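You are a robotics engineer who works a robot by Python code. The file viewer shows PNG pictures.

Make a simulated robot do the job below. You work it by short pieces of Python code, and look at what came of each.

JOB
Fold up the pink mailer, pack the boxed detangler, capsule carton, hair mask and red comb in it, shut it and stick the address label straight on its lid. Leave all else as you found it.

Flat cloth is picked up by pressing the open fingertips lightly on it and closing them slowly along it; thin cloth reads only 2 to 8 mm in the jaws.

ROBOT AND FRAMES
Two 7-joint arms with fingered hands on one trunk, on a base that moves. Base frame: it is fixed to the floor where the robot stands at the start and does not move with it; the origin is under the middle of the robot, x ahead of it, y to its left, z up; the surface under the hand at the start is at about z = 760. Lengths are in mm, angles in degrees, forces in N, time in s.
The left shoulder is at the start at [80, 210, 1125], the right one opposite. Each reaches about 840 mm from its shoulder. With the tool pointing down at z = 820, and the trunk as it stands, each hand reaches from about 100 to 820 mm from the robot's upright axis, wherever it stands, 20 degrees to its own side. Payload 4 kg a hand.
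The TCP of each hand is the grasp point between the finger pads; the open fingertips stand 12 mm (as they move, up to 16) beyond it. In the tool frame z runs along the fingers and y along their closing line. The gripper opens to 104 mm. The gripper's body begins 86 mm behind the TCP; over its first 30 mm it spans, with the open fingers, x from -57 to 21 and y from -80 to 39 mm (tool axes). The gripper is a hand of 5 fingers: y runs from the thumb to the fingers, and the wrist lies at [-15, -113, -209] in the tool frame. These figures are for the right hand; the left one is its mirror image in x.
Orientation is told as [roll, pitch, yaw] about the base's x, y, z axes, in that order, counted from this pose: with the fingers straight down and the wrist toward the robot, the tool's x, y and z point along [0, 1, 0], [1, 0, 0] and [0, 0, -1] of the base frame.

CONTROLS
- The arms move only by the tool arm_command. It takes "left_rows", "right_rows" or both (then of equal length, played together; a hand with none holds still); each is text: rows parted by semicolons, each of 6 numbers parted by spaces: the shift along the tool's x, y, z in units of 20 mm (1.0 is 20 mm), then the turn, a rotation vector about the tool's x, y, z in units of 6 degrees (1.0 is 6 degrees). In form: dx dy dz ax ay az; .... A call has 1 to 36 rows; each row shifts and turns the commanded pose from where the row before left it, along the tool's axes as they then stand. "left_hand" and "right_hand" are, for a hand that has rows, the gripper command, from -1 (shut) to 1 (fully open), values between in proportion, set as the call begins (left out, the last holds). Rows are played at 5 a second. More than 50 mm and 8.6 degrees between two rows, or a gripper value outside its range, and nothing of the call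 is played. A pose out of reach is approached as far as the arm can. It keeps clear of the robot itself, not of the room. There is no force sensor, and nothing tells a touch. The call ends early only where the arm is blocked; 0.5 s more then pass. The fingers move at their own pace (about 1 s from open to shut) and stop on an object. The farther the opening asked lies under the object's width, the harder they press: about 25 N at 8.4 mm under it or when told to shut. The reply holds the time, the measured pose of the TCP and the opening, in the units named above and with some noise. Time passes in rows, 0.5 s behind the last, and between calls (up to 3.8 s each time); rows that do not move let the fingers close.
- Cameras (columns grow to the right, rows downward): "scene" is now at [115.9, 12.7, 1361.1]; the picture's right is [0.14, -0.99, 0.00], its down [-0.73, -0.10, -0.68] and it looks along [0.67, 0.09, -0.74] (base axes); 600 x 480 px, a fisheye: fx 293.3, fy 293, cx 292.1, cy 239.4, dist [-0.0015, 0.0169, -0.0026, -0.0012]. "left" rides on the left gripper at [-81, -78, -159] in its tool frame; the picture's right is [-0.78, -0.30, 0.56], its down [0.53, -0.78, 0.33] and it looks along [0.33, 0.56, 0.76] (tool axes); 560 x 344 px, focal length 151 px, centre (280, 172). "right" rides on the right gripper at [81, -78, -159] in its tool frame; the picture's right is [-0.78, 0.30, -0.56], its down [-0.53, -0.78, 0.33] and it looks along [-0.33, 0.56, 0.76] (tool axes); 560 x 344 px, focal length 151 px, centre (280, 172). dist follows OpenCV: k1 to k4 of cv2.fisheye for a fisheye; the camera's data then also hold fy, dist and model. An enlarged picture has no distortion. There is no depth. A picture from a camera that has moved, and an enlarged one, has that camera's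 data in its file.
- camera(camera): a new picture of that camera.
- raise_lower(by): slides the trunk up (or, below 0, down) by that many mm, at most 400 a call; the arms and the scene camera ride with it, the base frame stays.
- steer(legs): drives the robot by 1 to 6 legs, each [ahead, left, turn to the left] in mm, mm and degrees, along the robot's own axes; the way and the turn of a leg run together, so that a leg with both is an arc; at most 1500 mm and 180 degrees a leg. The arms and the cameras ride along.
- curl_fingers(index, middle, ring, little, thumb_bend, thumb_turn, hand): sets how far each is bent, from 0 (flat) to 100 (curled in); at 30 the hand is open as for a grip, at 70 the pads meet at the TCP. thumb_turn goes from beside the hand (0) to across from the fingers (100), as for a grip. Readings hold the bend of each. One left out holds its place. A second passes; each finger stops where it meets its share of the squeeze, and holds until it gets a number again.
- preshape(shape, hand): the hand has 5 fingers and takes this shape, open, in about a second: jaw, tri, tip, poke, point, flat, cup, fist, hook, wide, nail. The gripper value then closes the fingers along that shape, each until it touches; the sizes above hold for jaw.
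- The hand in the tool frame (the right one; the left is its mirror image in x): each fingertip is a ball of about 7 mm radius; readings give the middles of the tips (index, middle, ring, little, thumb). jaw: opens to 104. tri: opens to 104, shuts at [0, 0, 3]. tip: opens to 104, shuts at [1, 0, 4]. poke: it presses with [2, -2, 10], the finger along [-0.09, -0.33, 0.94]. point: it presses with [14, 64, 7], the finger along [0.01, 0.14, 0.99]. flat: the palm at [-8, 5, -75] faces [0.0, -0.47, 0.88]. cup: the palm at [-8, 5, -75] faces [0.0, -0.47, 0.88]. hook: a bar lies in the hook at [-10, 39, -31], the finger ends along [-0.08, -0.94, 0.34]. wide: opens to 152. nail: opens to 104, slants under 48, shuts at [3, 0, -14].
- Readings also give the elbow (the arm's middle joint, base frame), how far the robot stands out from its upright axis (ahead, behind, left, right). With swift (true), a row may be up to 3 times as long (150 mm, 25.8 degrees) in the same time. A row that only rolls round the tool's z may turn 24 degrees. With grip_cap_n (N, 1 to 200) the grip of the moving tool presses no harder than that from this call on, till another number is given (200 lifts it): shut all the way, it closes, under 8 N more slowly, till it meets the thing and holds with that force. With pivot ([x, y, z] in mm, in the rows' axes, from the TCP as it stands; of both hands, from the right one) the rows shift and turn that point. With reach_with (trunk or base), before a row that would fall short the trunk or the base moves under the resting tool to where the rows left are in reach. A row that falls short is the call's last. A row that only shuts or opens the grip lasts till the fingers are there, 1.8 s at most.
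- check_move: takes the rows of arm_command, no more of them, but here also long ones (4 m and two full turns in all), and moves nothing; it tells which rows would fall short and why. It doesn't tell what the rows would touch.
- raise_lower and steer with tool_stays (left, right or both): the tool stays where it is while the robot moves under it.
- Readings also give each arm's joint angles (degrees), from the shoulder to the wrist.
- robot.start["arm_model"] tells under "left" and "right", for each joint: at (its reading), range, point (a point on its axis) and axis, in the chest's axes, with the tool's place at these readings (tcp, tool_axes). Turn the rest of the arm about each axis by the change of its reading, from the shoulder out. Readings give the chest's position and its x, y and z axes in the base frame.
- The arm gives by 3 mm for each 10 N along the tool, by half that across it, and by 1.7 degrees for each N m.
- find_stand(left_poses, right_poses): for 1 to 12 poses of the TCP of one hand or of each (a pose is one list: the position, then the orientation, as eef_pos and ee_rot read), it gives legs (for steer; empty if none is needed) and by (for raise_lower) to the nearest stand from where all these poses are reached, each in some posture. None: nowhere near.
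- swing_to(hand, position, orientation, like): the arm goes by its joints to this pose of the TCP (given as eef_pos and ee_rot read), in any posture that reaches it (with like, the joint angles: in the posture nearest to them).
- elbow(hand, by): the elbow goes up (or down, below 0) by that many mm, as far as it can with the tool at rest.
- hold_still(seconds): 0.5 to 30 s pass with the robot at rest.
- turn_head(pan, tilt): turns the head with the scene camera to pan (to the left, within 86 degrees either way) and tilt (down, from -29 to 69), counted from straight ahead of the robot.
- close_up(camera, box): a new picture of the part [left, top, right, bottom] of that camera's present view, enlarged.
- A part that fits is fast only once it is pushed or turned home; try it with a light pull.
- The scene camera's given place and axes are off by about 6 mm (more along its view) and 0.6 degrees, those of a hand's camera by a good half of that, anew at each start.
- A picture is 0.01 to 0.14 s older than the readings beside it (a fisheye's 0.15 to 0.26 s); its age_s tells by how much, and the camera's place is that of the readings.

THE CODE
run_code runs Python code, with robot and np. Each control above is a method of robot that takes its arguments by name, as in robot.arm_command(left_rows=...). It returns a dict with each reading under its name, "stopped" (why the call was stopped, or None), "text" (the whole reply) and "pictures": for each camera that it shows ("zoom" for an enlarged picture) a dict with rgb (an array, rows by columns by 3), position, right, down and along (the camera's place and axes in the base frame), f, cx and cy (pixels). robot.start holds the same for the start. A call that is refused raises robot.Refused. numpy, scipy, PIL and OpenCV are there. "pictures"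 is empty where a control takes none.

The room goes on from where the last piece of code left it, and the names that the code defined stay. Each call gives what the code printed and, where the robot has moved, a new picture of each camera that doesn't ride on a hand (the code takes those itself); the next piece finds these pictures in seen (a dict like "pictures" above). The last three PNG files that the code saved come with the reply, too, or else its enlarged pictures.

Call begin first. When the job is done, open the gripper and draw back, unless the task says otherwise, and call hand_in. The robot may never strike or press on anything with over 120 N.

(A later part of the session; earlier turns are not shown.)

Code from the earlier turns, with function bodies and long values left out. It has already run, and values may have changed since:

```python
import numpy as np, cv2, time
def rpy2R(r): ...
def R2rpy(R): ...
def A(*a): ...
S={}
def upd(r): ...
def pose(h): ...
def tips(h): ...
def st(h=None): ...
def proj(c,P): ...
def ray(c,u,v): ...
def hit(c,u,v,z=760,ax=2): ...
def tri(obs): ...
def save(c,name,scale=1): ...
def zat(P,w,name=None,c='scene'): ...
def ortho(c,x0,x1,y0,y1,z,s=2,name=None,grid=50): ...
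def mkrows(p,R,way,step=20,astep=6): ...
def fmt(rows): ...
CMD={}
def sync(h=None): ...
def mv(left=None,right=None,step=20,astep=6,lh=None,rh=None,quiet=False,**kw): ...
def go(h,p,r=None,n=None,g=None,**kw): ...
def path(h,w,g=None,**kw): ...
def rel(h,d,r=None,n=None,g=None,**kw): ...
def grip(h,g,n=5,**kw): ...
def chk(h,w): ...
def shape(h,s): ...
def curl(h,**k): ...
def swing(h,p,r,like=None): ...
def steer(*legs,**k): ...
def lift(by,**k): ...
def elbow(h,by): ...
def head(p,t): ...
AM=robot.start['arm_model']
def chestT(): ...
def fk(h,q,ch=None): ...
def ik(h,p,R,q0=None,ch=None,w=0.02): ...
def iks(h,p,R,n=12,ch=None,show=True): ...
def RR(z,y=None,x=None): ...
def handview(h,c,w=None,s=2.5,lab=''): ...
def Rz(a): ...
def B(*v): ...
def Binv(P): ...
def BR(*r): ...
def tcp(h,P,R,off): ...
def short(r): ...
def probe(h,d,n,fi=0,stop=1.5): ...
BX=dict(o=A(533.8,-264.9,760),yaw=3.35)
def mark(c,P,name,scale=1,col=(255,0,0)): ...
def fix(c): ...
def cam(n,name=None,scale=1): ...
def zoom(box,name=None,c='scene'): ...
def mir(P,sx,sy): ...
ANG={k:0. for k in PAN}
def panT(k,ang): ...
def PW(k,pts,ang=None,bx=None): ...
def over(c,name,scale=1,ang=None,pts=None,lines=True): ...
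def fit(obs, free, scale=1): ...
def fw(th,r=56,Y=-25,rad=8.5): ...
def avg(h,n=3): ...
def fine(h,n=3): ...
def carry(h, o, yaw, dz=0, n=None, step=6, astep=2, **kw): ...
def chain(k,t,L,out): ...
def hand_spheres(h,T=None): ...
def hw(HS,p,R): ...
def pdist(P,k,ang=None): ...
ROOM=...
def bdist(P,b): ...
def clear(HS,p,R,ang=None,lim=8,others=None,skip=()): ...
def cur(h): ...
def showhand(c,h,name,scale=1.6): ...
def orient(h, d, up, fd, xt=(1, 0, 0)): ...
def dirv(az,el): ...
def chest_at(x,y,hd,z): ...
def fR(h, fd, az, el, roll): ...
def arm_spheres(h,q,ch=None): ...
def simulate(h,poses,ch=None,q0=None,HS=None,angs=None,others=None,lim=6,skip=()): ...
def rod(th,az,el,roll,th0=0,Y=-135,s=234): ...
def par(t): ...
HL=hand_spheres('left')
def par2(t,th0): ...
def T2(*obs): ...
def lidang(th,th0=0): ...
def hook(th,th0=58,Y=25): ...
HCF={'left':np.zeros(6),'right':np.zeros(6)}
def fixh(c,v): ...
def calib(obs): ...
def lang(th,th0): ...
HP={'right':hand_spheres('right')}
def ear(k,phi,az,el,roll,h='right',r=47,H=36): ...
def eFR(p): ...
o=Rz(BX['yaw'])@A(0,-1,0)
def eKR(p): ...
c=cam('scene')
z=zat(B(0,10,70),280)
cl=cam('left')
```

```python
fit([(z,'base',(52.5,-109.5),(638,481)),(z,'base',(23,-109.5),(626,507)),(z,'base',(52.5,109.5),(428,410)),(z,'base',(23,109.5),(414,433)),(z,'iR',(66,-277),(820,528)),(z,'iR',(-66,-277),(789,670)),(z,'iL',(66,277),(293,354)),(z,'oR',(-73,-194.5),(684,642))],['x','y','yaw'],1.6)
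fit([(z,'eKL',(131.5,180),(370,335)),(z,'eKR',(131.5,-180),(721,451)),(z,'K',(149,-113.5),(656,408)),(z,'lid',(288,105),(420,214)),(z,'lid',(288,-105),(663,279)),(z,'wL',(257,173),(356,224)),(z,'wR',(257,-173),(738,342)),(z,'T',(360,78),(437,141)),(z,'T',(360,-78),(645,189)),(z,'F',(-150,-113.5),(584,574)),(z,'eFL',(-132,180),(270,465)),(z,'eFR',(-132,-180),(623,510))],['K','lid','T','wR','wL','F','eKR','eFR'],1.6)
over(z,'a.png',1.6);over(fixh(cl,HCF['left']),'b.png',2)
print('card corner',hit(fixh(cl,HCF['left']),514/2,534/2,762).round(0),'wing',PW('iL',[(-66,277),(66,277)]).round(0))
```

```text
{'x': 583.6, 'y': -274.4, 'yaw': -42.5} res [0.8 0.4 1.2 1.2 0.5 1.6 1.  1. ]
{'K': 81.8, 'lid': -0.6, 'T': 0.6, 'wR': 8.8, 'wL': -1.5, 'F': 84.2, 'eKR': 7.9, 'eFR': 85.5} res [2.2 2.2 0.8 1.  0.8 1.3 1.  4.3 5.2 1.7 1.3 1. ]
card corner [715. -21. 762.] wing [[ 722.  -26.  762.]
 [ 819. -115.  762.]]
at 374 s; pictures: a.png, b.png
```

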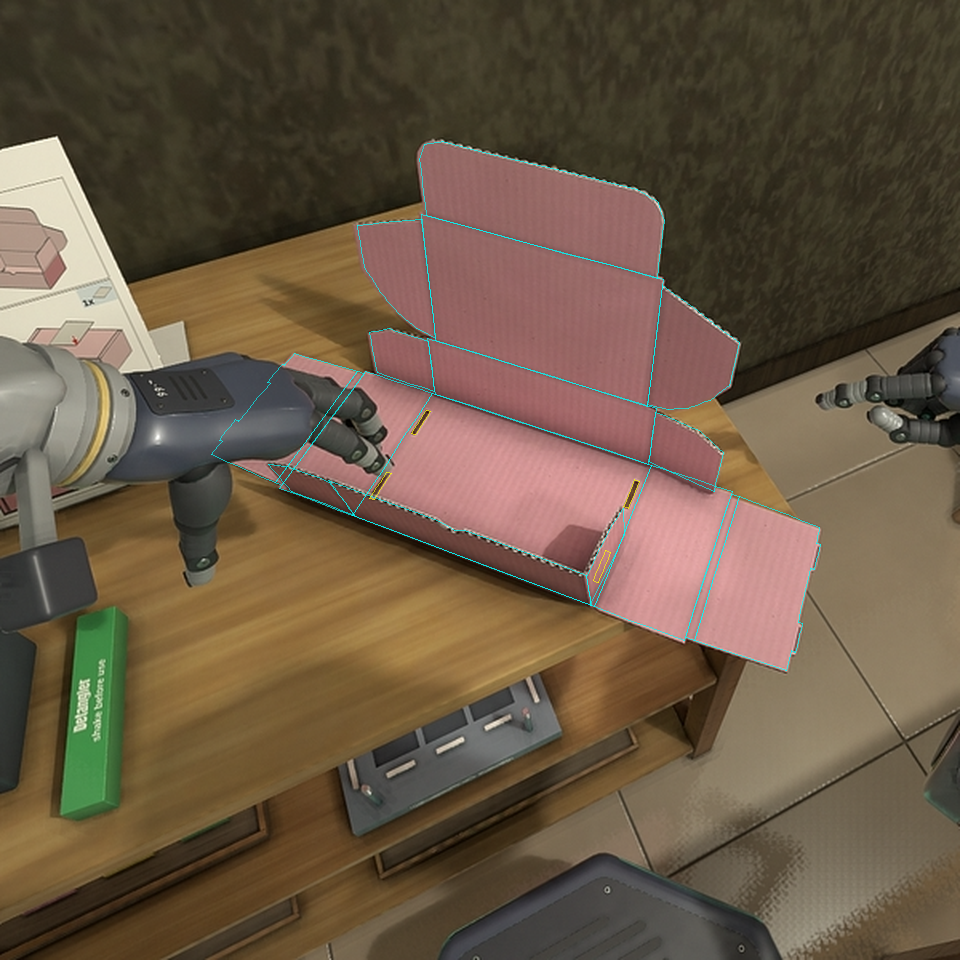

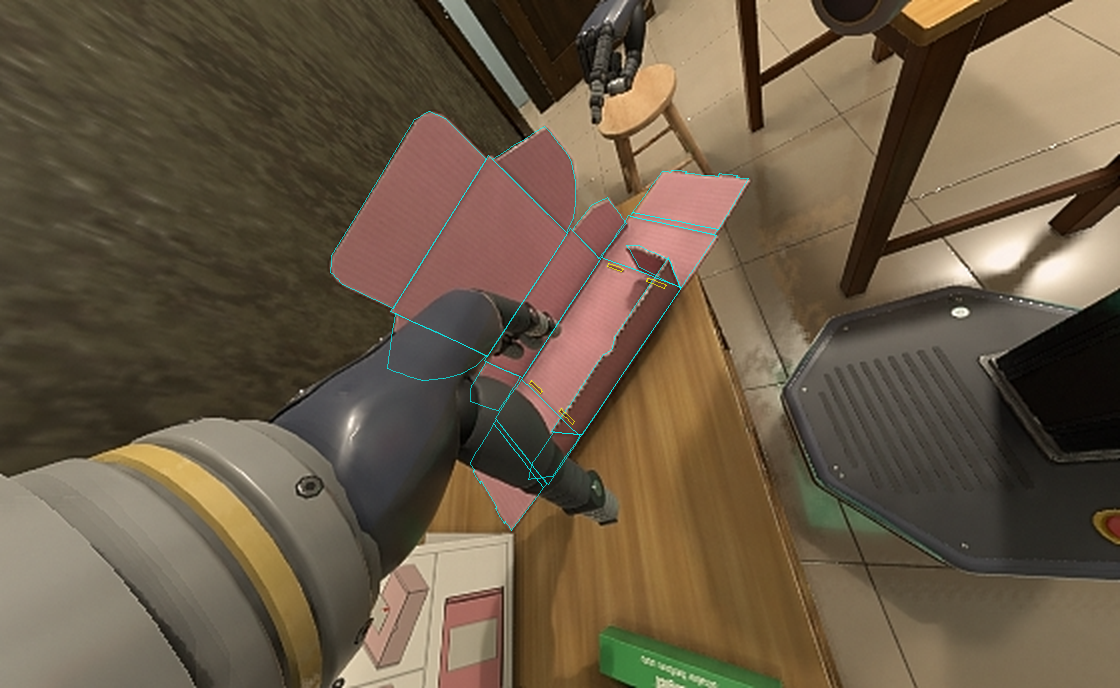

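```python
ROOM['card']=(A(805,200,910),A(100,220,150),3.0)
Rl=BR(0,0,0)
def fwall(Y,H=52): return PW('F',[(-73-H,Y)])[0]
w=[(fwall(0)+A(0,0,70),Rl),(fwall(0),Rl)]
simulate('left',w,None,S['left_joint angles'],hand_spheres('left',A([[-6,28,3],[11,28,4],[27,28,0],[43,28,-15],[0,-28,2]])),lim=10)
path('left',w,g=-0.2);
grip('left',-1,n=5,grip_cap_n=20)
carry('left',B(-3,-38,0),BX['yaw'])
grip('left',-0.2,n=4)
rel('left',[0,0,70])
z=zat(B(0,10,70),280);over(z,'a.png',1.6)
```

```text
0 e0 mg34 [17, 42, -67, 105, 31, -81, 18] elb [344. 106. 948.] wr [ 452. -134. 1093.] [] []
1 e0 mg45 [22, 33, -74, 99, 25, -70, 14] elb [304. 108. 922.] wr [ 452. -134. 1023.] [] []
left [525.1, -222.1, 815.2] [-0.2, -0.1, -42.3] err [-0.8 -0.5  2. ] aerr [-0.2  0.1  0.2] gap 43.2
left [525.3, -222.4, 814.9] [-0.1, -0.1, -42.2] err [-0.6 -0.8  1.7] aerr [-0.1 -0.   0.3] gap 0.4
left [498.4, -248.2, 814.9] [-0.2, -0.3, -42.4] err [ 0.4 -0.7  1.7] aerr [-0.4 -0.1  0.1] gap 0.4
left [498.6, -247.9, 814.7] [-0.2, -0.2, -42.4] err [ 0.6 -0.4  1.5] aerr [-0.3 -0.   0.1] gap 40.9
left [499.6, -247.9, 884.5] [-0.2, -0.2, -42.4] err [ 1.6 -0.4  1.3] aerr [-0.3 -0.   0.1] gap 41.2
at 385 s; pictures: scene, a.png
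```

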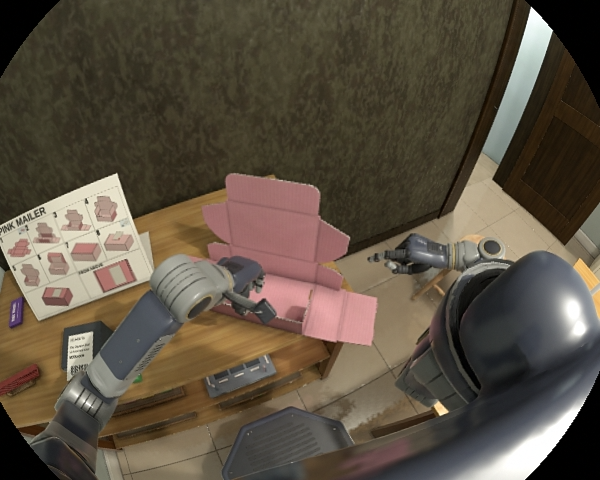

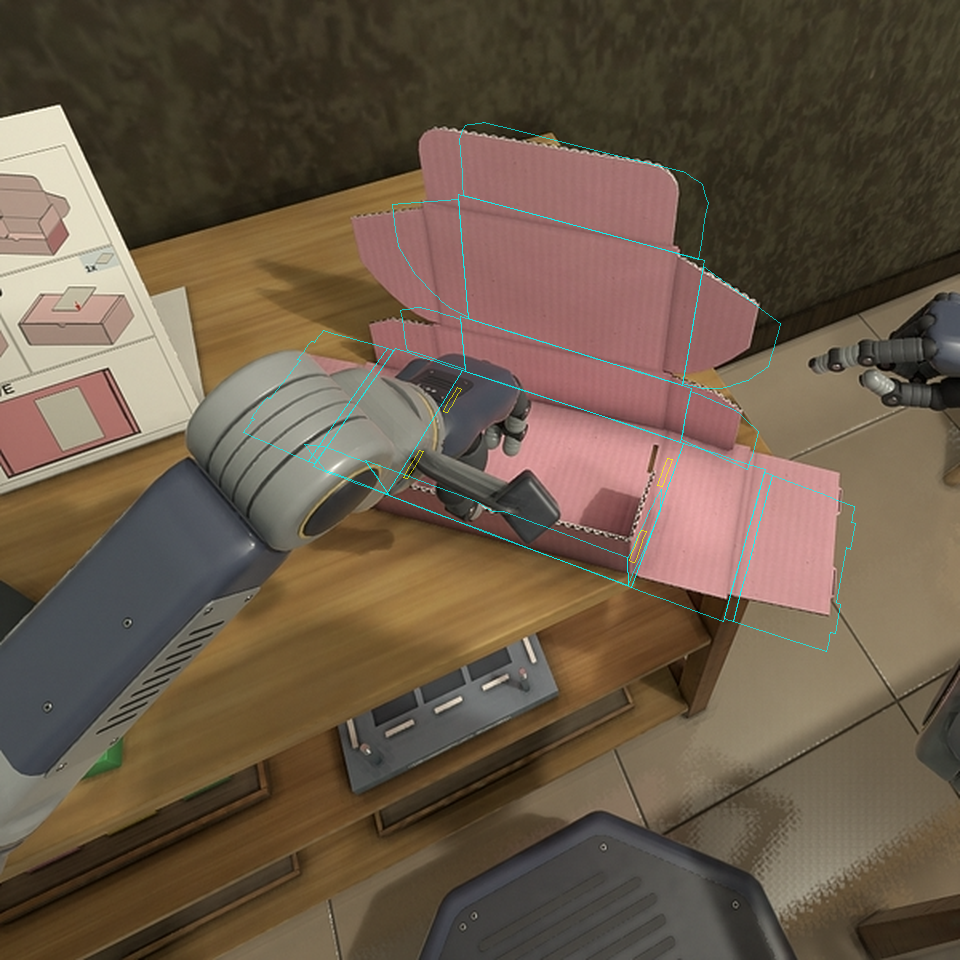

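```python
go('left',[500,-120,960],[0,0,-70],g=1,step=25)
z=zat(B(0,10,70),280);save(z,'a.png',1.6)
cl=cam('left');save(cl,'b.png',2)
```

```text
left [500.5, -122.0, 962.0] [-0.3, -0.2, -69.9] err [ 0.5 -2.   2. ] aerr [-0.3  0.2  0.1] gap 96.3
at 388 s; pictures: scene, a.png, b.png
```

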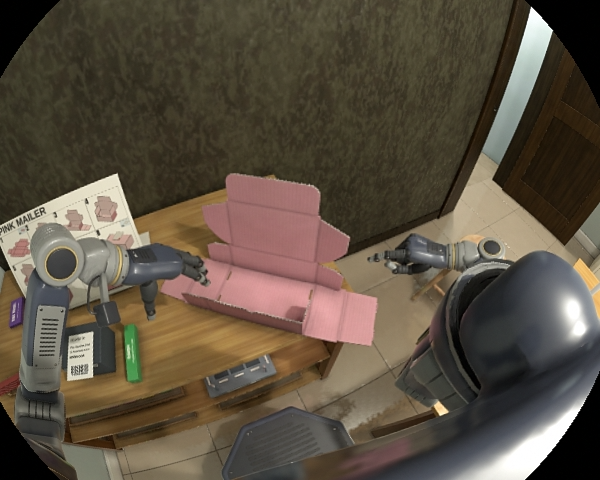

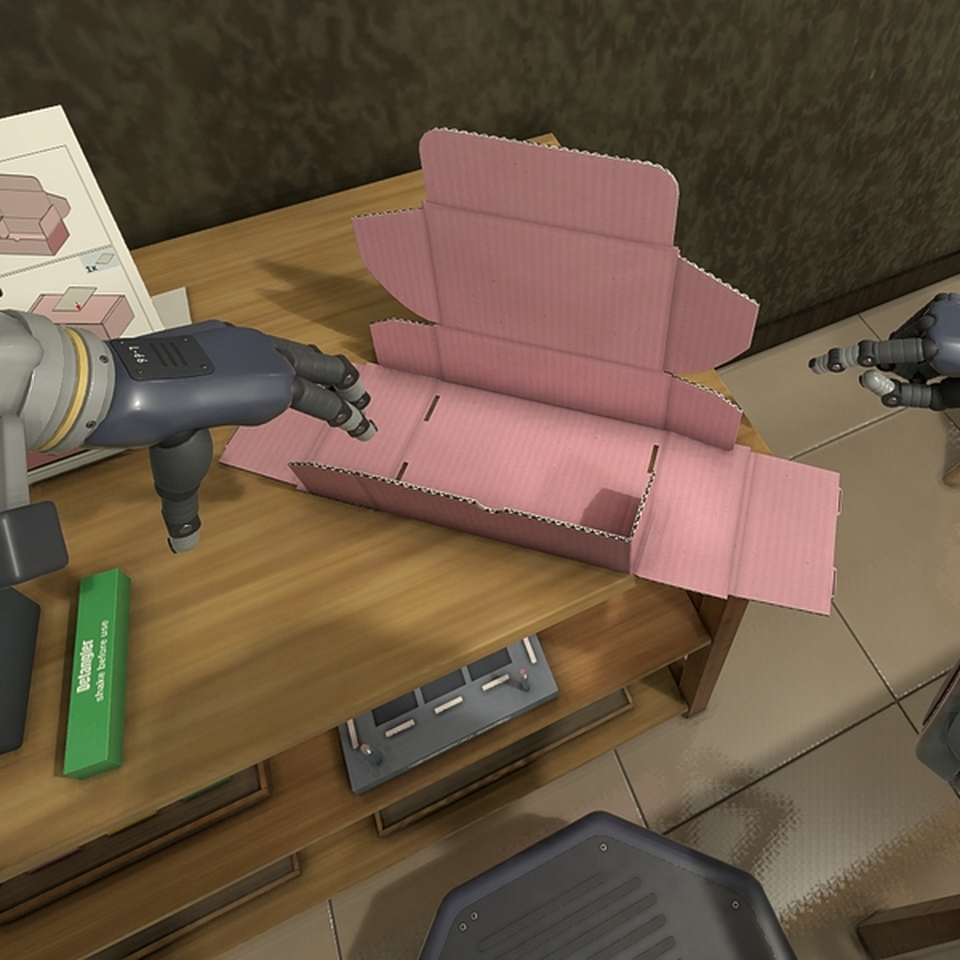

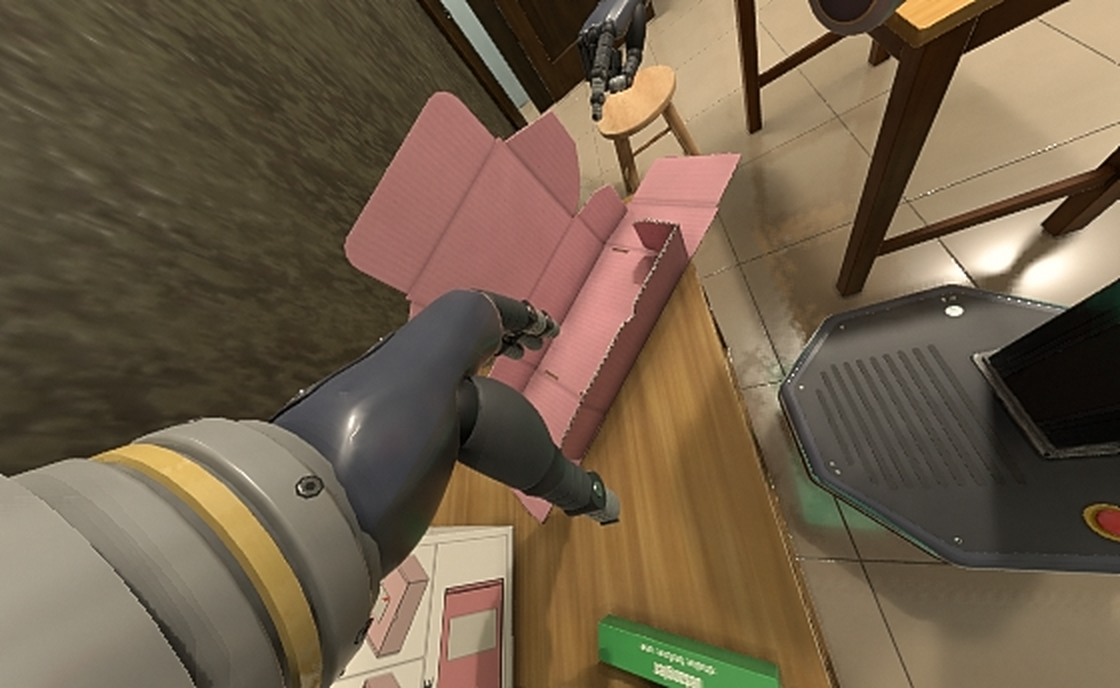

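```python
fit([(z,'base',(52.5,-109.5),(656,445)),(z,'base',(52.5,109.5),(437,395)),(z,'base',(23,109.5),(427,420)),(z,'base',(-23,109.5),(406,462)),(z,'iR',(66,-277),(839,473)),(z,'iR',(-66,-277),(829,614)),(z,'iL',(-66,277),(219,462)),(z,'oR',(-73,-194.5),(726,599))],['x','y','yaw'],1.6)
fit([(z,'eKL',(131.5,180),(371,324)),(z,'eKR',(131.5,-180),(741,412)),(z,'K',(149,-113.5),(673,373)),(z,'lid',(288,105),(423,202)),(z,'lid',(288,-105),(679,248)),(z,'wL',(257,173),(353,217)),(z,'wR',(257,-173),(757,302)),(z,'F',(-150,-113.5),(631,539)),(z,'eFL',(-132,180),(290,464)),(z,'eFR',(-132,-180),(652,473))],['K','lid','wR','F','eKR','eFR'],1.6)
Rl=BR(0,-1.5,-78);pl=B(8,20,3)
simulate('left',[(pl+A(0,0,125),Rl),(pl,Rl),(pl,Rl)],None,S['left_joint angles'],HL,[{},{},{'K':90,'eKR':127}],lim=15,skip=('table','base'))
OL=hw(HL,pl,Rl)
def eKR(p): return ear('eKR',p,np.interp(p,[0,130],[108,72]),-36,np.interp(p,[0,90],[15,0]),H=np.interp(p,[0,90],[27,42]),r=52)
p,R=eKR(-10);o=Rz(BX['yaw'])@A(0,-1,0)
simulate('right',[(p+o*45,R),(p,R),eKR(8),eKR(30),eKR(60),eKR(90),eKR(126)],None,S['right_joint angles'],HP['right'],[{'eKR':t} for t in (8,8,8,30,60,90,126)],lim=10,others=OL)
```

```text
{'x': 560.9, 'y': -290.7, 'yaw': -36.0} res [0.1 1.5 1.  0.9 0.9 1.1 0.7 1.4]
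{'K': 82.5, 'lid': 0.2, 'wR': 6.7, 'F': 86.7, 'eKR': 10.1, 'eFR': 87.8} res [0.7 0.1 1.  1.2 1.  2.1 0.9 0.5 0.4 0.6]
0 e0 mg29 [-5, 64, -53, 53, 83, -86, -70] elb [ 432.   30. 1033.] wr [ 641. -177. 1094.] [] []
1 e0 mg37 [-9, 56, -55, 39, 82, -76, -85] elb [410.  13. 998.] wr [ 641. -177.  969.] ['K-litT 6'] []
2 e0 mg37 [-9, 56, -55, 39, 82, -76, -85] elb [410.  13. 998.] wr [ 641. -177.  969.] ['K-lit1 2', 'K-palm 13', 'lid-lit0 7', 'lid-palm 10'] []
0 e0 mg5 [71, 31, -21, 50, 72, -110, -100] elb [ 240. -530.  909.] wr [ 428. -761.  871.] [] []
1 e0 mg10 [67, 28, -21, 54, 73, -105, -96] elb [ 244. -513.  902.] wr [ 455. -725.  871.] [] []
2 e0 mg9 [70, 23, -21, 61, 72, -106, -95] elb [ 229. -494.  892.] wr [ 432. -715.  875.] ['eKR-idxT 0'] []
3 e0 mg9 [73, 15, -19, 72, 71, -106, -94] elb [ 210. -458.  881.] wr [ 398. -692.  881.] ['eKR-idxT 0'] []
4 e0 mg11 [75, 5, -17, 84, 69, -104, -95] elb [ 191. -407.  875.] wr [ 364. -652.  889.] ['eKR-idxT 0'] []
5 e0 mg16 [76, -4, -17, 94, 67, -99, -96] elb [ 176. -360.  878.] wr [ 346. -608.  896.] ['eKR-idxT 0'] []
6 e0 mg28 [76, -15, -19, 101, 64, -87, -94] elb [ 159. -310.  891.] wr [ 336. -553.  896.] ['eKR-idxT 0'] []
at 388 s; pictures: none, as the robot has not moved
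```

```python
pl=B(11,20,3)
path('left',[(pl+A(0,0,135),Rl),(pl+A(0,0,27),Rl)]);fine('left')
go('left',pl,Rl,step=8);print(Binv(tips('left')).round(1))
path('right',[(p+o*45+A(0,0,30),R),(p+o*45,R)],step=15);fine('right')
path('right',[(p,R)],step=10)
path('right',[(*eKR(t),1) for t in range(-4,51,6)])
ANG['eKR']=50
z=zat(B(0,-80,50),160);over(z,'a.png',1.6,pts=np.r_[tips('left'),tips('right')]);over(fixh(cam('left'),HCF['left']),'b.png',2)
```

```text
left [580.1, -279.7, 789.9] [-0.1, -1.5, -113.9] err [-1.5  1.2 -0.1] aerr [0.  0.1 0.1] gap 96.3
left [583.4, -282.9, 790.7] [-0.1, -1.7, -114.1] err [ 1.8 -2.   0.7] aerr [-0.1  0.2 -0.1] gap 96.3
left [581.8, -284.3, 772.9] [0.3, -1.9, -113.9] err [ 0.2 -3.4  9.9] aerr [-0.5 -0.1  0.1] gap 100.0
[[ 20.3 -40.8  12.3]
 [ 35.3 -37.9  11.4]
 [ 52.3 -34.4  13.2]
 [ 65.4 -28.6  32.9]
 [ -0.1  77.3  10.2]]
right [496.0, -563.0, 750.6] [12.2, -29.8, 54.3] err [ 0.8  3.1 -1.5] aerr [ 0.3  0.1 -0.3] gap 0.1
right [495.8, -567.0, 752.4] [11.7, -30.0, 55.1] err [ 0.6 -0.9  0.3] aerr [ 0.2 -0.4  0.2] gap 0.1
right [521.4, -531.5, 752.4] [11.7, -29.9, 55.1] err [-0.3 -1.8  0.3] aerr [ 0.1 -0.3  0.2] gap 0.1
right [481.9, -492.2, 767.4] [3.9, -31.1, 50.0] err [-0.5 -1.6  0. ] aerr [-0.2 -0.3  0.1] gap 0.1
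at 409 s; pictures: scene, a.png, b.png
```

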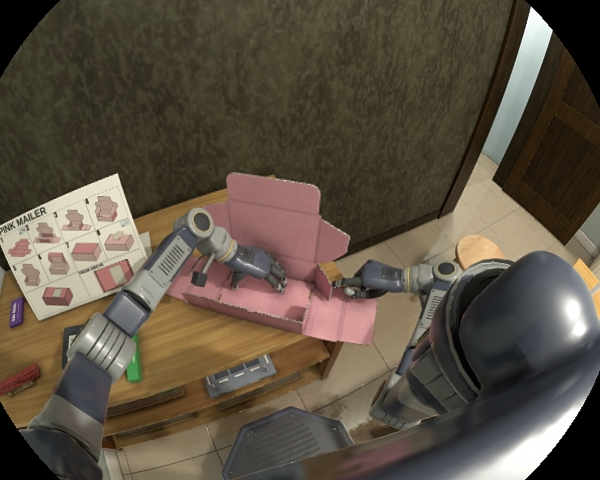

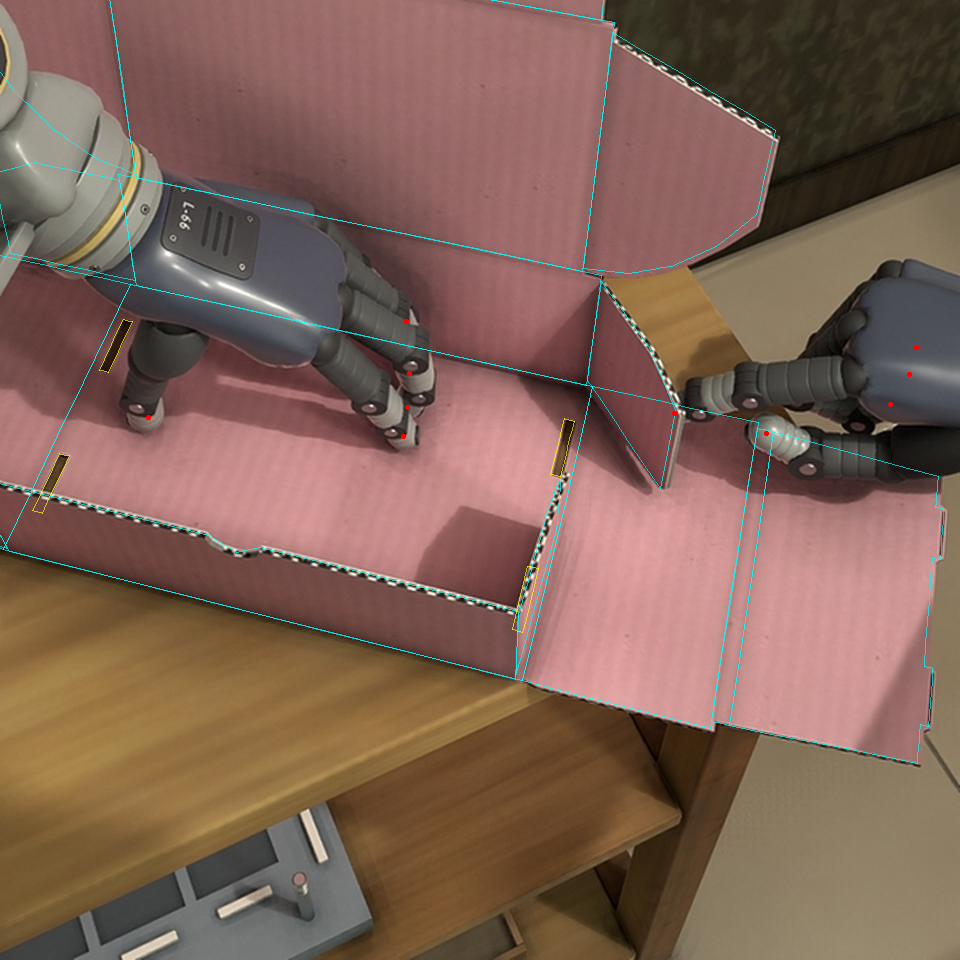

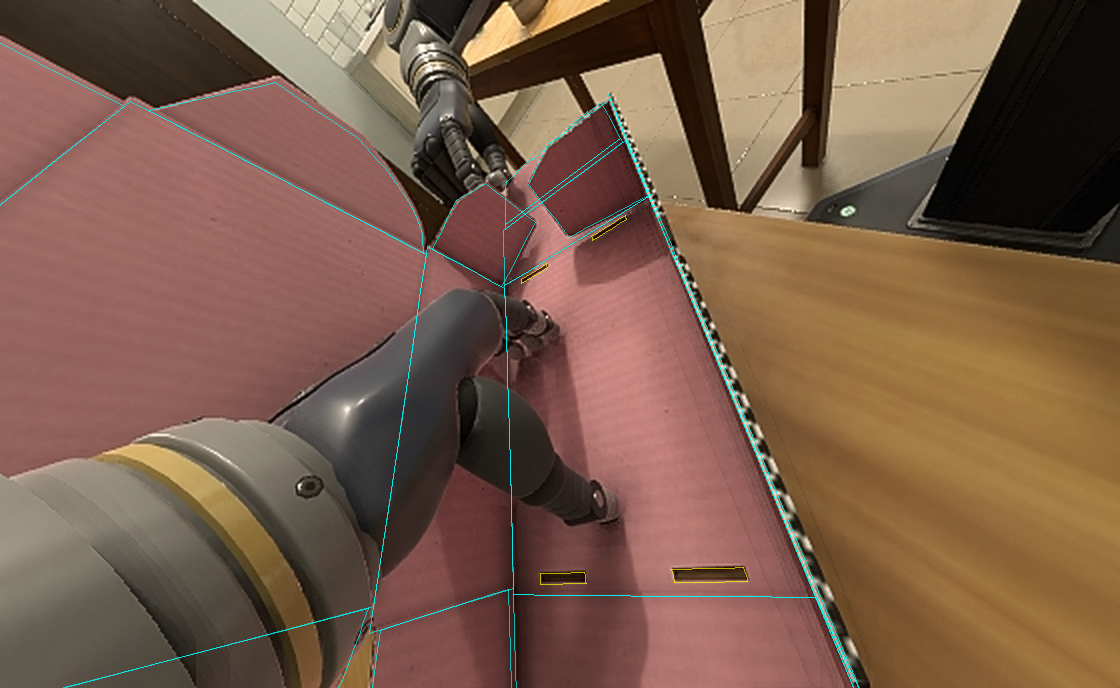

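```python
def gpath(h,w,k=3,lim=4.5,**kw):
    e0=pose(h)[0]-CMD[h][0]
    for i in range(0,len(w),k):
        if not path(h,w[i:i+k],quiet=True,**kw): return False
        e=pose(h)[0]-CMD[h][0]-e0
        if np.linalg.norm(e)>lim: print('RESISTANCE at',i+k-1,'of',len(w),e.round(1));return False
    print(h,'done',S[h+'_eef_pos'],e.round(1));return True
ok=gpath('right',[(*eKR(t),1) for t in list(range(56,127,6))+[129]])
ANG['eKR']=129
z=zat(B(0,-80,50),160);over(z,'a.png',1.4,pts=np.r_[tips('left'),tips('right')])
if ok:
    path('right',[(*eKR(t),1) for t in range(122,70,-7)]+[(eKR(73)[0]+o*40,None)])
    ANG['eKR']=92
    z=zat(B(0,-80,50),160);over(z,'b.png',1.6,pts=np.r_[tips('left'),tips('right')])
```

```text
right done [497.9, -423.1, 775.1] [-2.   2.3 -1.3]
right [455.2, -504.1, 773.4] [0.3, -31.7, 48.0] err [-1.5 -2.5  0.1] aerr [-0.1 -0.4  0.3] gap 96.0
at 420 s; pictures: scene, a.png, b.png
```

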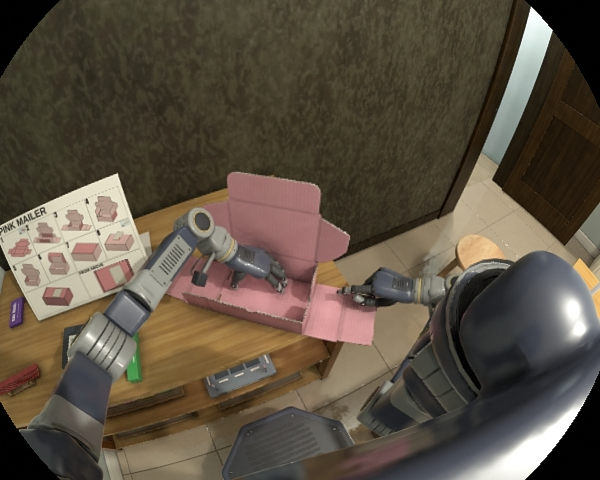

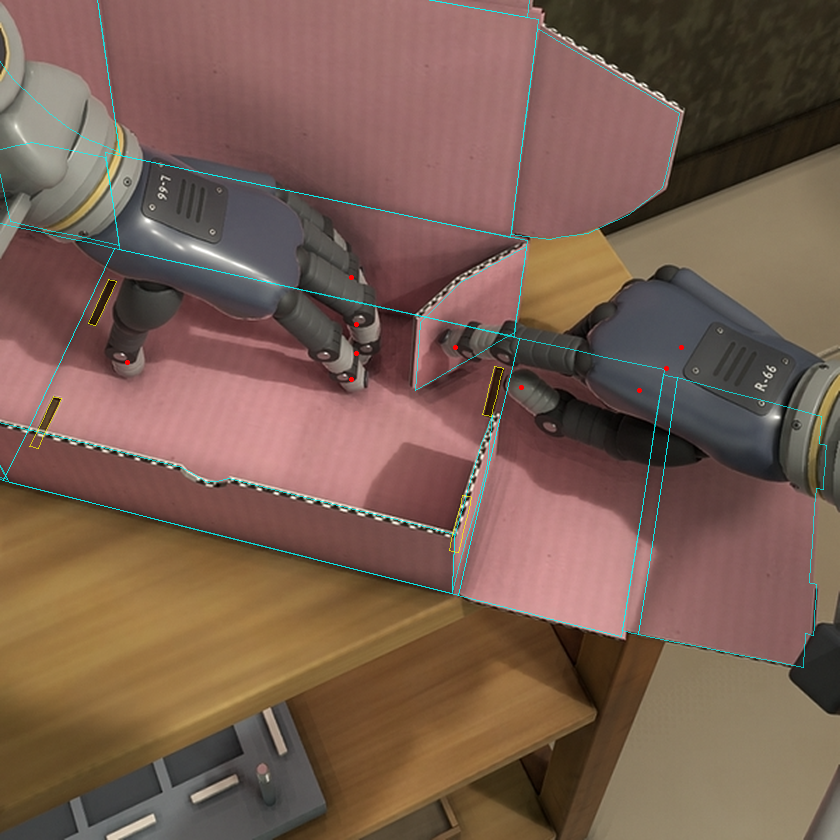

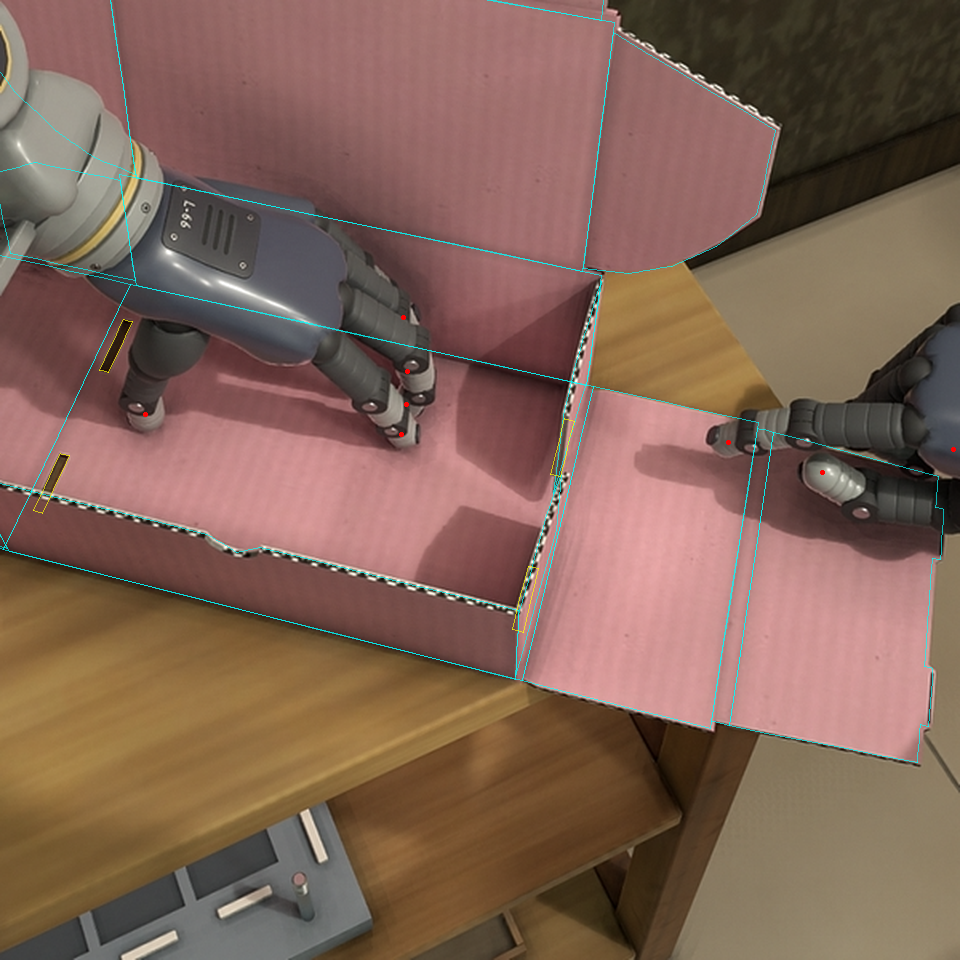

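```python
ANG.update(eKR=93,K=82)
TF=A([[11,96,-23],[-10.5,105.5,-19.5],[-33,97,-22],[-55,74,-35],[41,56,-47]]);HF=hand_spheres('right',TF)
def wang(o,ti,s='R'): return {'o'+s:o,'t'+s:ti/2,'i'+s:ti/2}
def wflat(o,ti,yaw=80,pitch=0,s=48,X=-22):
    R=BR(0,pitch,yaw);P=PW('iR',[(X,-202-s,-9)],wang(o,ti))[0];return P-R@TF[1],R
seq=[(-10,0),(0,0),(20,8),(45,15),(70,15),(90,15),(90,45),(90,70)]
Rl=BR(0,-1.5,-78);pl=B(5,52,3)
OL=hw(HL,pl,Rl)
simulate('left',[(pl,Rl)]*3,None,S['left_joint angles'],HL,[wang(90,a) for a in (70,90,120)],lim=25,skip=('table','base'))
simulate('right',[wflat(*a) for a in seq],None,S['right_joint angles'],HF,[wang(max(a[0],0),a[1]) for a in seq],lim=10,others=OL)
```

```text
0 e0 mg34 [-6, 58, -58, 36, 86, -77, -89] elb [ 415.   25. 1007.] wr [ 658. -149.  969.] ['K-litT 9', 'K-ringT 20', 'lid-lit0 20', 'oL-thumbT -1'] []
1 e0 mg34 [-6, 58, -58, 36, 86, -77, -89] elb [ 415.   25. 1007.] wr [ 658. -149.  969.] ['K-litT 9', 'K-ringT 20', 'lid-lit0 20', 'oL-thumbT -1'] []
2 e0 mg34 [-6, 58, -58, 36, 86, -77, -89] elb [ 415.   25. 1007.] wr [ 658. -149.  969.] ['K-litT 9', 'K-ringT 20', 'lid-lit0 20', 'oL-thumbT -1'] []
0 e0 mg3 [88, -8, -6, 101, 32, -112, -115] elb [ 186. -340.  880.] wr [ 244. -633.  919.] ['iR-idx0 -8', 'iR-mid0 -6', 'iR-ring1 1', 'iR-lit1 3', 'iR-thumbT 9'] []
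1 e0 mg2 [45, -8, 33, 105, 39, -113, -108] elb [ 158. -353.  880.] wr [ 242. -635.  942.] ['iR-mid1 -8', 'iR-ring2 -8', 'iR-idx2 -7', 'iR-litT 5'] []
2 e0 mg2 [-1, -15, 71, 113, 54, -113, -91] elb [ 107. -386.  887.] wr [ 246. -630.  996.] ['iR-idx1 -8', 'iR-mid1 -5', 'iR-ring1 0'] []
3 e0 mg2 [-16, -19, 79, 123, 62, -113, -74] elb [  89. -416.  893.] wr [ 267. -601. 1049.] ['iR-midT 1', 'iR-idxT 4'] []
4 e0 mg2 [-27, -17, 80, 131, 60, -113, -61] elb [ 106. -426.  888.] wr [ 296. -561. 1079.] ['iR-midT 1', 'iR-idxT 6'] []
5 e0 mg5 [-32, -13, 73, 133, 53, -110, -53] elb [ 124. -425.  883.] wr [ 323. -524. 1085.] ['iR-midT 1', 'iR-idxT 7'] []
6 e0 mg11 [-33, -14, 65, 133, 49, -104, -48] elb [ 116. -433.  886.] wr [ 338. -503. 1076.] ['iR-midT 1', 'iR-idxT 7'] []
7 e0 mg16 [-33, -17, 58, 131, 47, -97, -46] elb [ 103. -444.  892.] wr [ 348. -490. 1060.] ['iR-midT 1', 'iR-idxT 6', 'iR-ringT 8'] []
at 420 s; pictures: none, as the robot has not moved
```

```python
p,R=wflat(0,0,pitch=-8)
rel('right',o*70+A(0,0,50))
shape('right','flat')
go('left',B(11,20,22),Rl);go('left',pl+A(0,0,19),Rl);go('left',pl,Rl,step=8);print(Binv(tips('left')).round(1))
w=[(p+o*55+A(0,0,70),R),(p+o*55+A(0,0,-22),R),(p+A(0,0,-22),R)]
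r=chk('right',w+[wflat(*a,pitch=-8) for a in seq[1:]])
if 'every row' in r['text']:
    path('right',w,step=15)
    gpath('right',[(*wflat(a,min(a*0.4,12),pitch=-8),1) for a in range(-5,46,5)],k=4)
    ANG.update(wang(45,12))
z=zat(B(0,-130,50),220);over(z,'a.png',1.6,pts=np.r_[tips('left'),tips('right')]);over(fixh(cam('left'),HCF['left']),'b.png',2);st('right')
```

```text
>> right hand out of reach, approached as far as the arm can: row 5 (row 5: joint 1, 6 at its end (1 is at the shoulder); short by 8.0 mm and 0.0 degrees)
right [419.1, -552.8, 817.6] [0.3, -31.6, 48.0] err [ 3.5  5.4 -5.7] aerr [-0.1 -0.3  0.4] gap 96.0
left [583.5, -283.6, 783.4] [0.0, -1.5, -114.0] err [ 1.9 -2.7  1.4] aerr [ 0.  0. -0.] gap 92.4
left [598.4, -252.2, 782.2] [-0.1, -1.6, -113.9] err [ 2.8 -0.7  0.2] aerr [-0.1  0.1  0.1] gap 101.4
left [598.6, -252.9, 772.4] [0.3, -1.9, -113.9] err [ 3.  -1.4  9.4] aerr [-0.5 -0.1  0.1] gap 100.9
[[ 15.4  -5.6  11.8]
 [ 30.4  -3.8   9.7]
 [ 47.5   0.9  12.7]
 [ 61.9   6.6  34.1]
 [ -3.8 111.7   9.5]]
right hand would fall short: row 1, 2, 3, 4, 5, 6, 7, 8, 9 (row 1: joint 1, 6 at its end (1 is at the shoulder); short by 139.0 mm and 24.0 degrees; another posture of the arm reaches the last pose; with reach_with the robot looks for a place from which the rows are in reach)
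right fingertips at the last pose, as now bent (base frame): [[482.0, -324.0, 865.0], [506.0, -330.0, 866.0], [515.0, -352.0, 869.0], [513.0, -385.0, 877.0], [432.0, -330.0, 885.0]]
right [419.9, -554.5, 819.5] [0.3, -31.6, 48.0] gap 0.0 q [106.5, 13.6, -36.5, 86.4, 77.9, -115.3, -91.6] elb [171.2, -448.7, 879.7]
t 427.2 stopped None base [102.1, -191.6, 3.5] chest [103.6, -194.2, 1174.0]
at 427 s; pictures: scene, a.png, b.png
```

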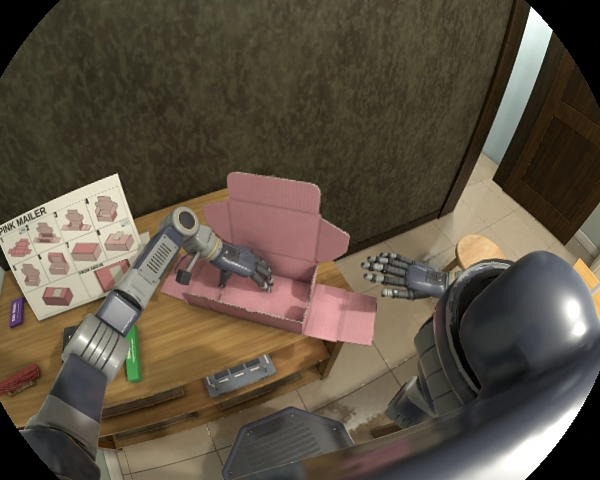

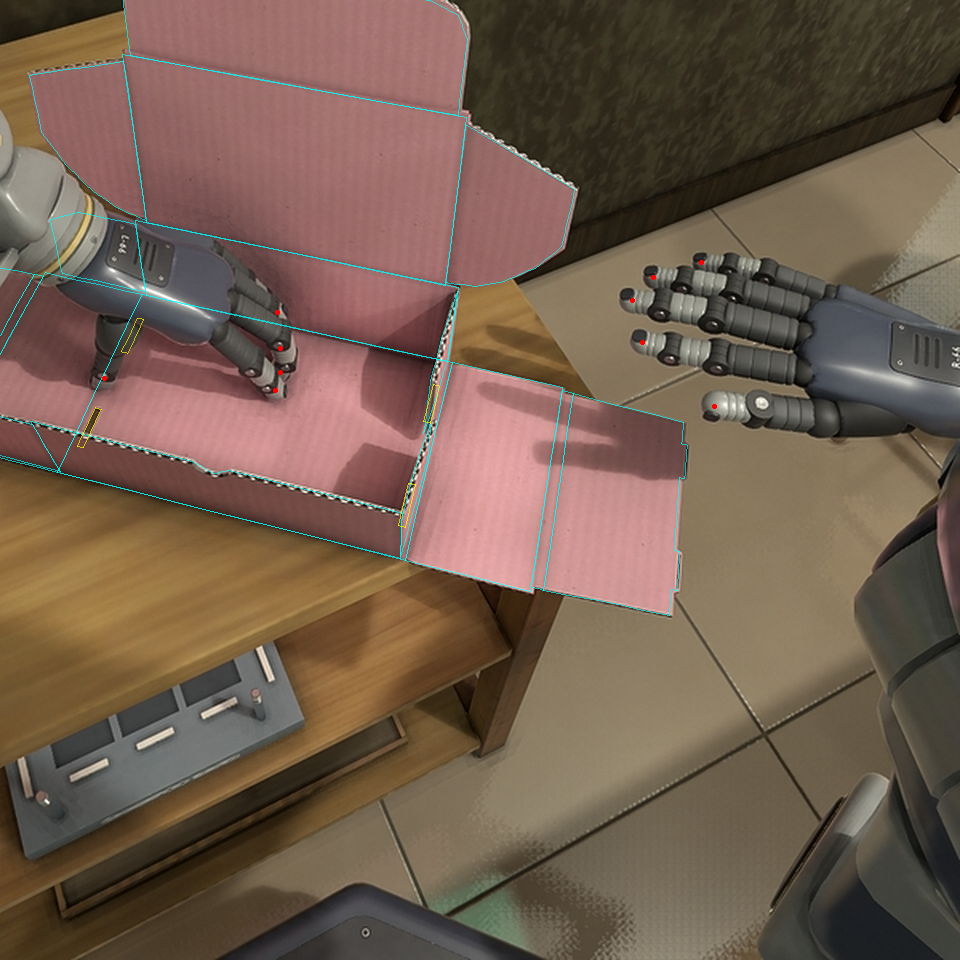

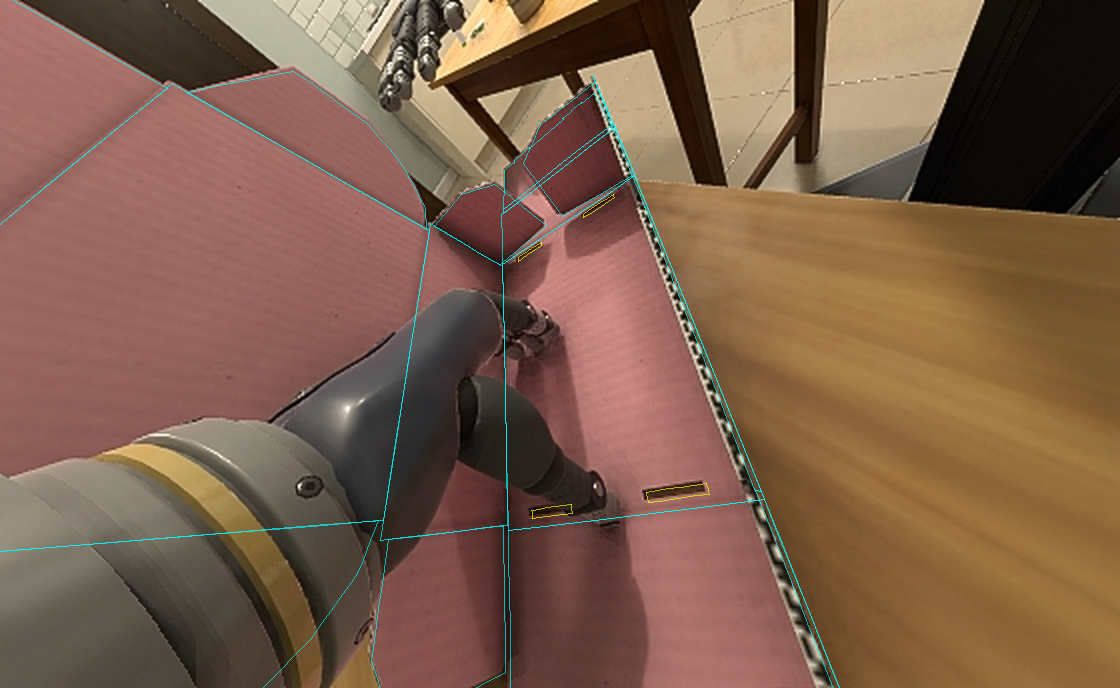

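```python
sync('right')
def search(h,poses,ch=None,n=16,show=4):
    out=[];rg=A(AM[h]['range'])
    poses=[(p,rpy2R(R) if np.size(R)==3 else R) for p,R in [x[:2] for x in poses]]
    for mg,q,P in iks(h,*poses[0],n,ch,False):
        q0=q.copy();m=mg;em=0
        for p,R in poses[1:]:
            q,e=ik(h,p,R,q,ch);m=min(m,np.minimum(q-rg[:,0],rg[:,1]-q).min());em=max(em,e)
        out.append((m-em,q0,P[3],fk(h,q,ch)[2][3]))
    out.sort(key=lambda x:-x[0])
    for m,q,e0,e1 in out[:show]: print('  mg %.0f'%m,q.round(0).astype(int).tolist(),'elb',e0.round(0),e1.round(0))
    return out
for hd,zc in [(-25,1174),(-25,1230),(-35,1230)]:
    ch=chest_at(102,-192,hd,zc);print(hd,zc)
    search('right',w+[wflat(*a,pitch=-8) for a in seq[1:]],ch,10,3)
    search('left',[(pl,Rl)],ch,6,1)
```

```text
-25 1174
  mg 10 [91, 82, -126, 99, -49, 41, 87] elb [ -61. -678. 1141.] [ 215. -675. 1249.]
  mg 4 [91, 12, -54, 99, 57, -111, -88] elb [  48. -454.  878.] [  72. -469.  878.]
  mg 2 [83, 10, -44, 99, 55, -113, -89] elb [  59. -448.  876.] [  75. -458.  876.]
  mg 37 [47, 71, -110, 72, -61, 52, 99] elb [ 518.   91. 1085.] [ 518.   91. 1085.]
-25 1230
  mg 19 [-69, -19, 95, 91, 64, -96, -92] elb [   0. -468.  946.] [  62. -413.  930.]
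  mg 12 [-68, -25, 89, 91, 70, -91, -89] elb [ -22. -487.  958.] [  53. -440.  932.]
  mg 10 [-69, -30, 84, 91, -105, 85, 92] elb [ -41. -506.  971.] [  46. -468.  936.]
  mg 37 [45, 64, -110, 64, -62, 51, 93] elb [ 511.   75. 1106.] [ 511.   75. 1106.]
-35 1230
  mg 18 [76, 15, -59, 87, 58, -97, -91] elb [   5. -465.  937.] [  44. -484.  939.]
  mg 14 [78, 63, -117, 87, -67, 49, 93] elb [ -80. -651. 1100.] [  97. -679. 1107.]
  mg 11 [42, 9, -16, 87, 47, -104, -97] elb [  46. -439.  931.] [  54. -438.  931.]
  mg 39 [65, 60, -108, 72, -73, 54, 96] elb [ 503.   82. 1085.] [ 503.   82. 1085.]
at 427 s; pictures: none, as the robot has not moved
```

```python
pin=[(B(-10,-150,100),BR(0,-35,90)),(B(-10,-95,70),BR(0,-25,90)),(B(-10,-110,30),BR(0,5,90))]
for x,y,hd,zc in [(40,-160,-25,1200),(20,-150,-25,1230),(40,-140,-15,1200),(0,-170,-20,1200)]:
    ch=chest_at(x,y,hd,zc);print(x,y,hd,zc)
    search('right',w+[wflat(*a,pitch=-8) for a in seq[1::2]]+pin,ch,10,3)
    search('left',[(pl,Rl)],ch,5,1)
```

```text
40 -160 -25 1200
  mg 23 [83, 68, -114, 84, -61, 51, 94] elb [ -81. -647. 1095.] [ 206. -606. 1118.]
  mg 18 [75, 23, -52, 84, 63, -97, -85] elb [ -12. -485.  919.] [ 154. -525.  970.]
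  mg 9 [47, 17, -13, 84, 50, -106, -91] elb [  38. -449.  907.] [ 151. -469.  943.]
  mg 43 [33, 68, -104, 47, -55, 59, 89] elb [ 473.   54. 1092.] [ 473.   54. 1092.]
20 -150 -25 1230
  mg 29 [78, 63, -111, 75, -62, 52, 91] elb [ -77. -634. 1099.] [ 195. -579. 1127.]
  mg 24 [69, 25, -50, 75, 64, -91, -89] elb [ -21. -487.  952.] [ 148. -506. 1004.]
  mg 15 [44, 19, -13, 75, 49, -100, -95] elb [  25. -450.  940.] [ 145. -456.  980.]
  mg 29 [15, 48, -27, 31, -120, 80, 82] elb [ 390.  -21. 1018.] [ 390.  -21. 1018.]
40 -140 -15 1200
  mg 12 [89, 22, -48, 84, 62, -103, -91] elb [  22. -457.  917.] [ 153. -504.  951.]
  mg 3 [58, 17, -5, 84, 47, -112, -98] elb [  79. -428.  907.] [ 157. -438.  925.]
  mg 2 [54, 17, 0, 84, 45, -113, -99] elb [  85. -426.  907.] [ 158. -430.  923.]
  mg 26 [3, 55, -39, 28, -109, 77, 86] elb [ 403.    5. 1016.] [ 403.    5. 1016.]
0 -170 -20 1200
  mg 22 [84, 68, -114, 84, -61, 49, 97] elb [ -84. -664. 1095.] [ 207. -601. 1127.]
  mg 21 [75, 23, -51, 84, 63, -94, -83] elb [ -24. -497.  918.] [ 154. -529.  979.]
  mg 12 [48, 17, -13, 84, 49, -103, -89] elb [  23. -459.  907.] [ 150. -475.  952.]
  mg 19 [13, 60, -55, 21, -93, 77, 80] elb [ 399.  -14. 1041.] [ 399.  -14. 1041.]
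at 427 s; pictures: none, as the robot has not moved
```

```python
path('left',[(pl+A(0,0,135),None),([500,-100,960],[0,0,-60])],step=25)
go('right',[470,-450,960],[0,-25,30],step=25)
lift(40)
steer([-65,36,0],[0,0,-28.5])
c=head(5,50)
```

```text
left [500.4, -99.4, 963.0] [-0.3, 0.0, -59.9] err [0.4 0.6 3. ] aerr [-0.2  0.3  0.1] gap 99.7
right [469.3, -450.2, 957.9] [0.2, -24.9, 29.9] err [-0.7 -0.2 -2.1] aerr [ 0.1  0.2 -0. ] gap 0.0
left [500.9, -98.8, 1000.3] [-0.4, 0.1, -60.0] gap 99.7 q [40.3, 50.5, -59.5, 115.2, 65.4, -92.2, -8.5] elb [317.1, 191.2, 1016.3]
right [471.3, -451.4, 996.3] [0.3, -24.9, 29.9] gap 0.0 q [83.8, 4.4, -26.8, 131.0, 66.8, -103.8, -46.1] elb [186.5, -404.4, 915.5]
t 434.9 stopped None base [102.2, -191.6, 3.5] chest [103.3, -193.3, 1214.5]
left [428.7, -270.7, 1002.9] [-0.1, 0.0, -88.8] gap 99.7 q [40.3, 50.5, -59.5, 115.4, 65.3, -92.1, -8.6] elb [405.9, 70.0, 1016.4]
right [234.6, -565.4, 998.0] [0.1, -24.9, 1.0] gap 0.0 q [83.8, 4.4, -26.8, 131.0, 66.8, -103.8, -46.1] elb [7.4, -387.9, 914.1]
t 437.6 stopped None base [31.4, -161.7, -25.3] chest [36.7, -162.4, 1214.5]
at 439 s; pictures: scene
```

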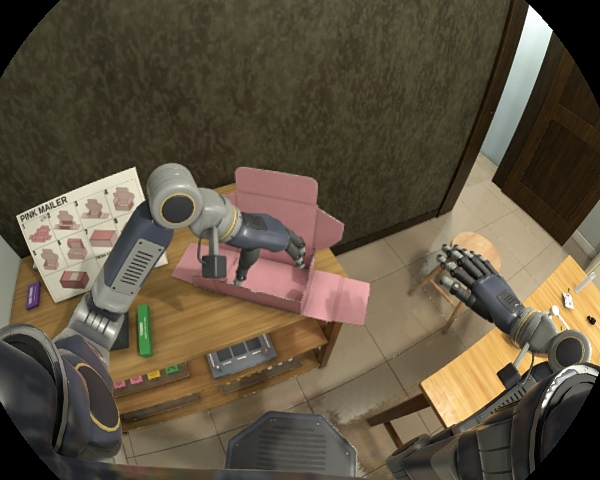

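```python
path('left',[(pl+A(0,0,150),Rl),(pl+A(0,0,27),Rl)],step=25);fine('left')
go('left',pl+A(0,0,1),Rl,step=8);print(Binv(tips('left')).round(1))
go('right',w[0][0]+A(0,0,40),w[0][1],step=25);st('right')
r=chk('right',w+[wflat(*a,pitch=-8) for a in seq[1:]])
z=zat(B(0,-130,50),220);over(z,'a.png',1.6,wang(0,0),pts=np.r_[tips('left'),tips('right')])
```

```text
left [596.1, -253.6, 787.6] [-0.2, -1.7, -114.0] err [ 0.5 -2.1 -2.4] aerr [-0.1  0.3 -0. ] gap 99.7
left [596.3, -252.2, 789.4] [0.3, -1.6, -114.1] err [ 0.7 -0.7 -0.6] aerr [-0.2 -0.2 -0.1] gap 99.7
left [594.5, -252.3, 771.6] [0.7, -2.1, -114.1] err [-1.1 -0.8  7.6] aerr [-0.8 -0.4 -0.1] gap 100.5
[[ 11.6  -7.5  11.2]
 [ 27.4  -4.7   9.8]
 [ 43.6  -1.1  12.3]
 [ 57.9   4.5  33.8]
 [ -7.6 110.3   8.1]]
right [282.8, -586.2, 826.3] [0.2, -7.9, 44.0] err [-0.7  1.5 -2.2] aerr [0.1 0.2 0. ] gap 0.0
right [282.8, -586.2, 826.3] [0.2, -7.9, 44.0] gap 0.0 q [67.3, 21.6, -41.7, 87.4, 60.7, -101.9, -82.8] elb [-1.0, -481.3, 929.6]
t 449.1 stopped None base [31.3, -161.6, -25.2] chest [35.3, -161.8, 1214.6]
every row is in reach
right fingertips at the last pose, as now bent (base frame): [[477.0, -327.0, 869.0], [502.0, -334.0, 871.0], [511.0, -355.0, 874.0], [509.0, -388.0, 883.0], [428.0, -333.0, 891.0]]
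at 450 s; pictures: scene, a.png
```

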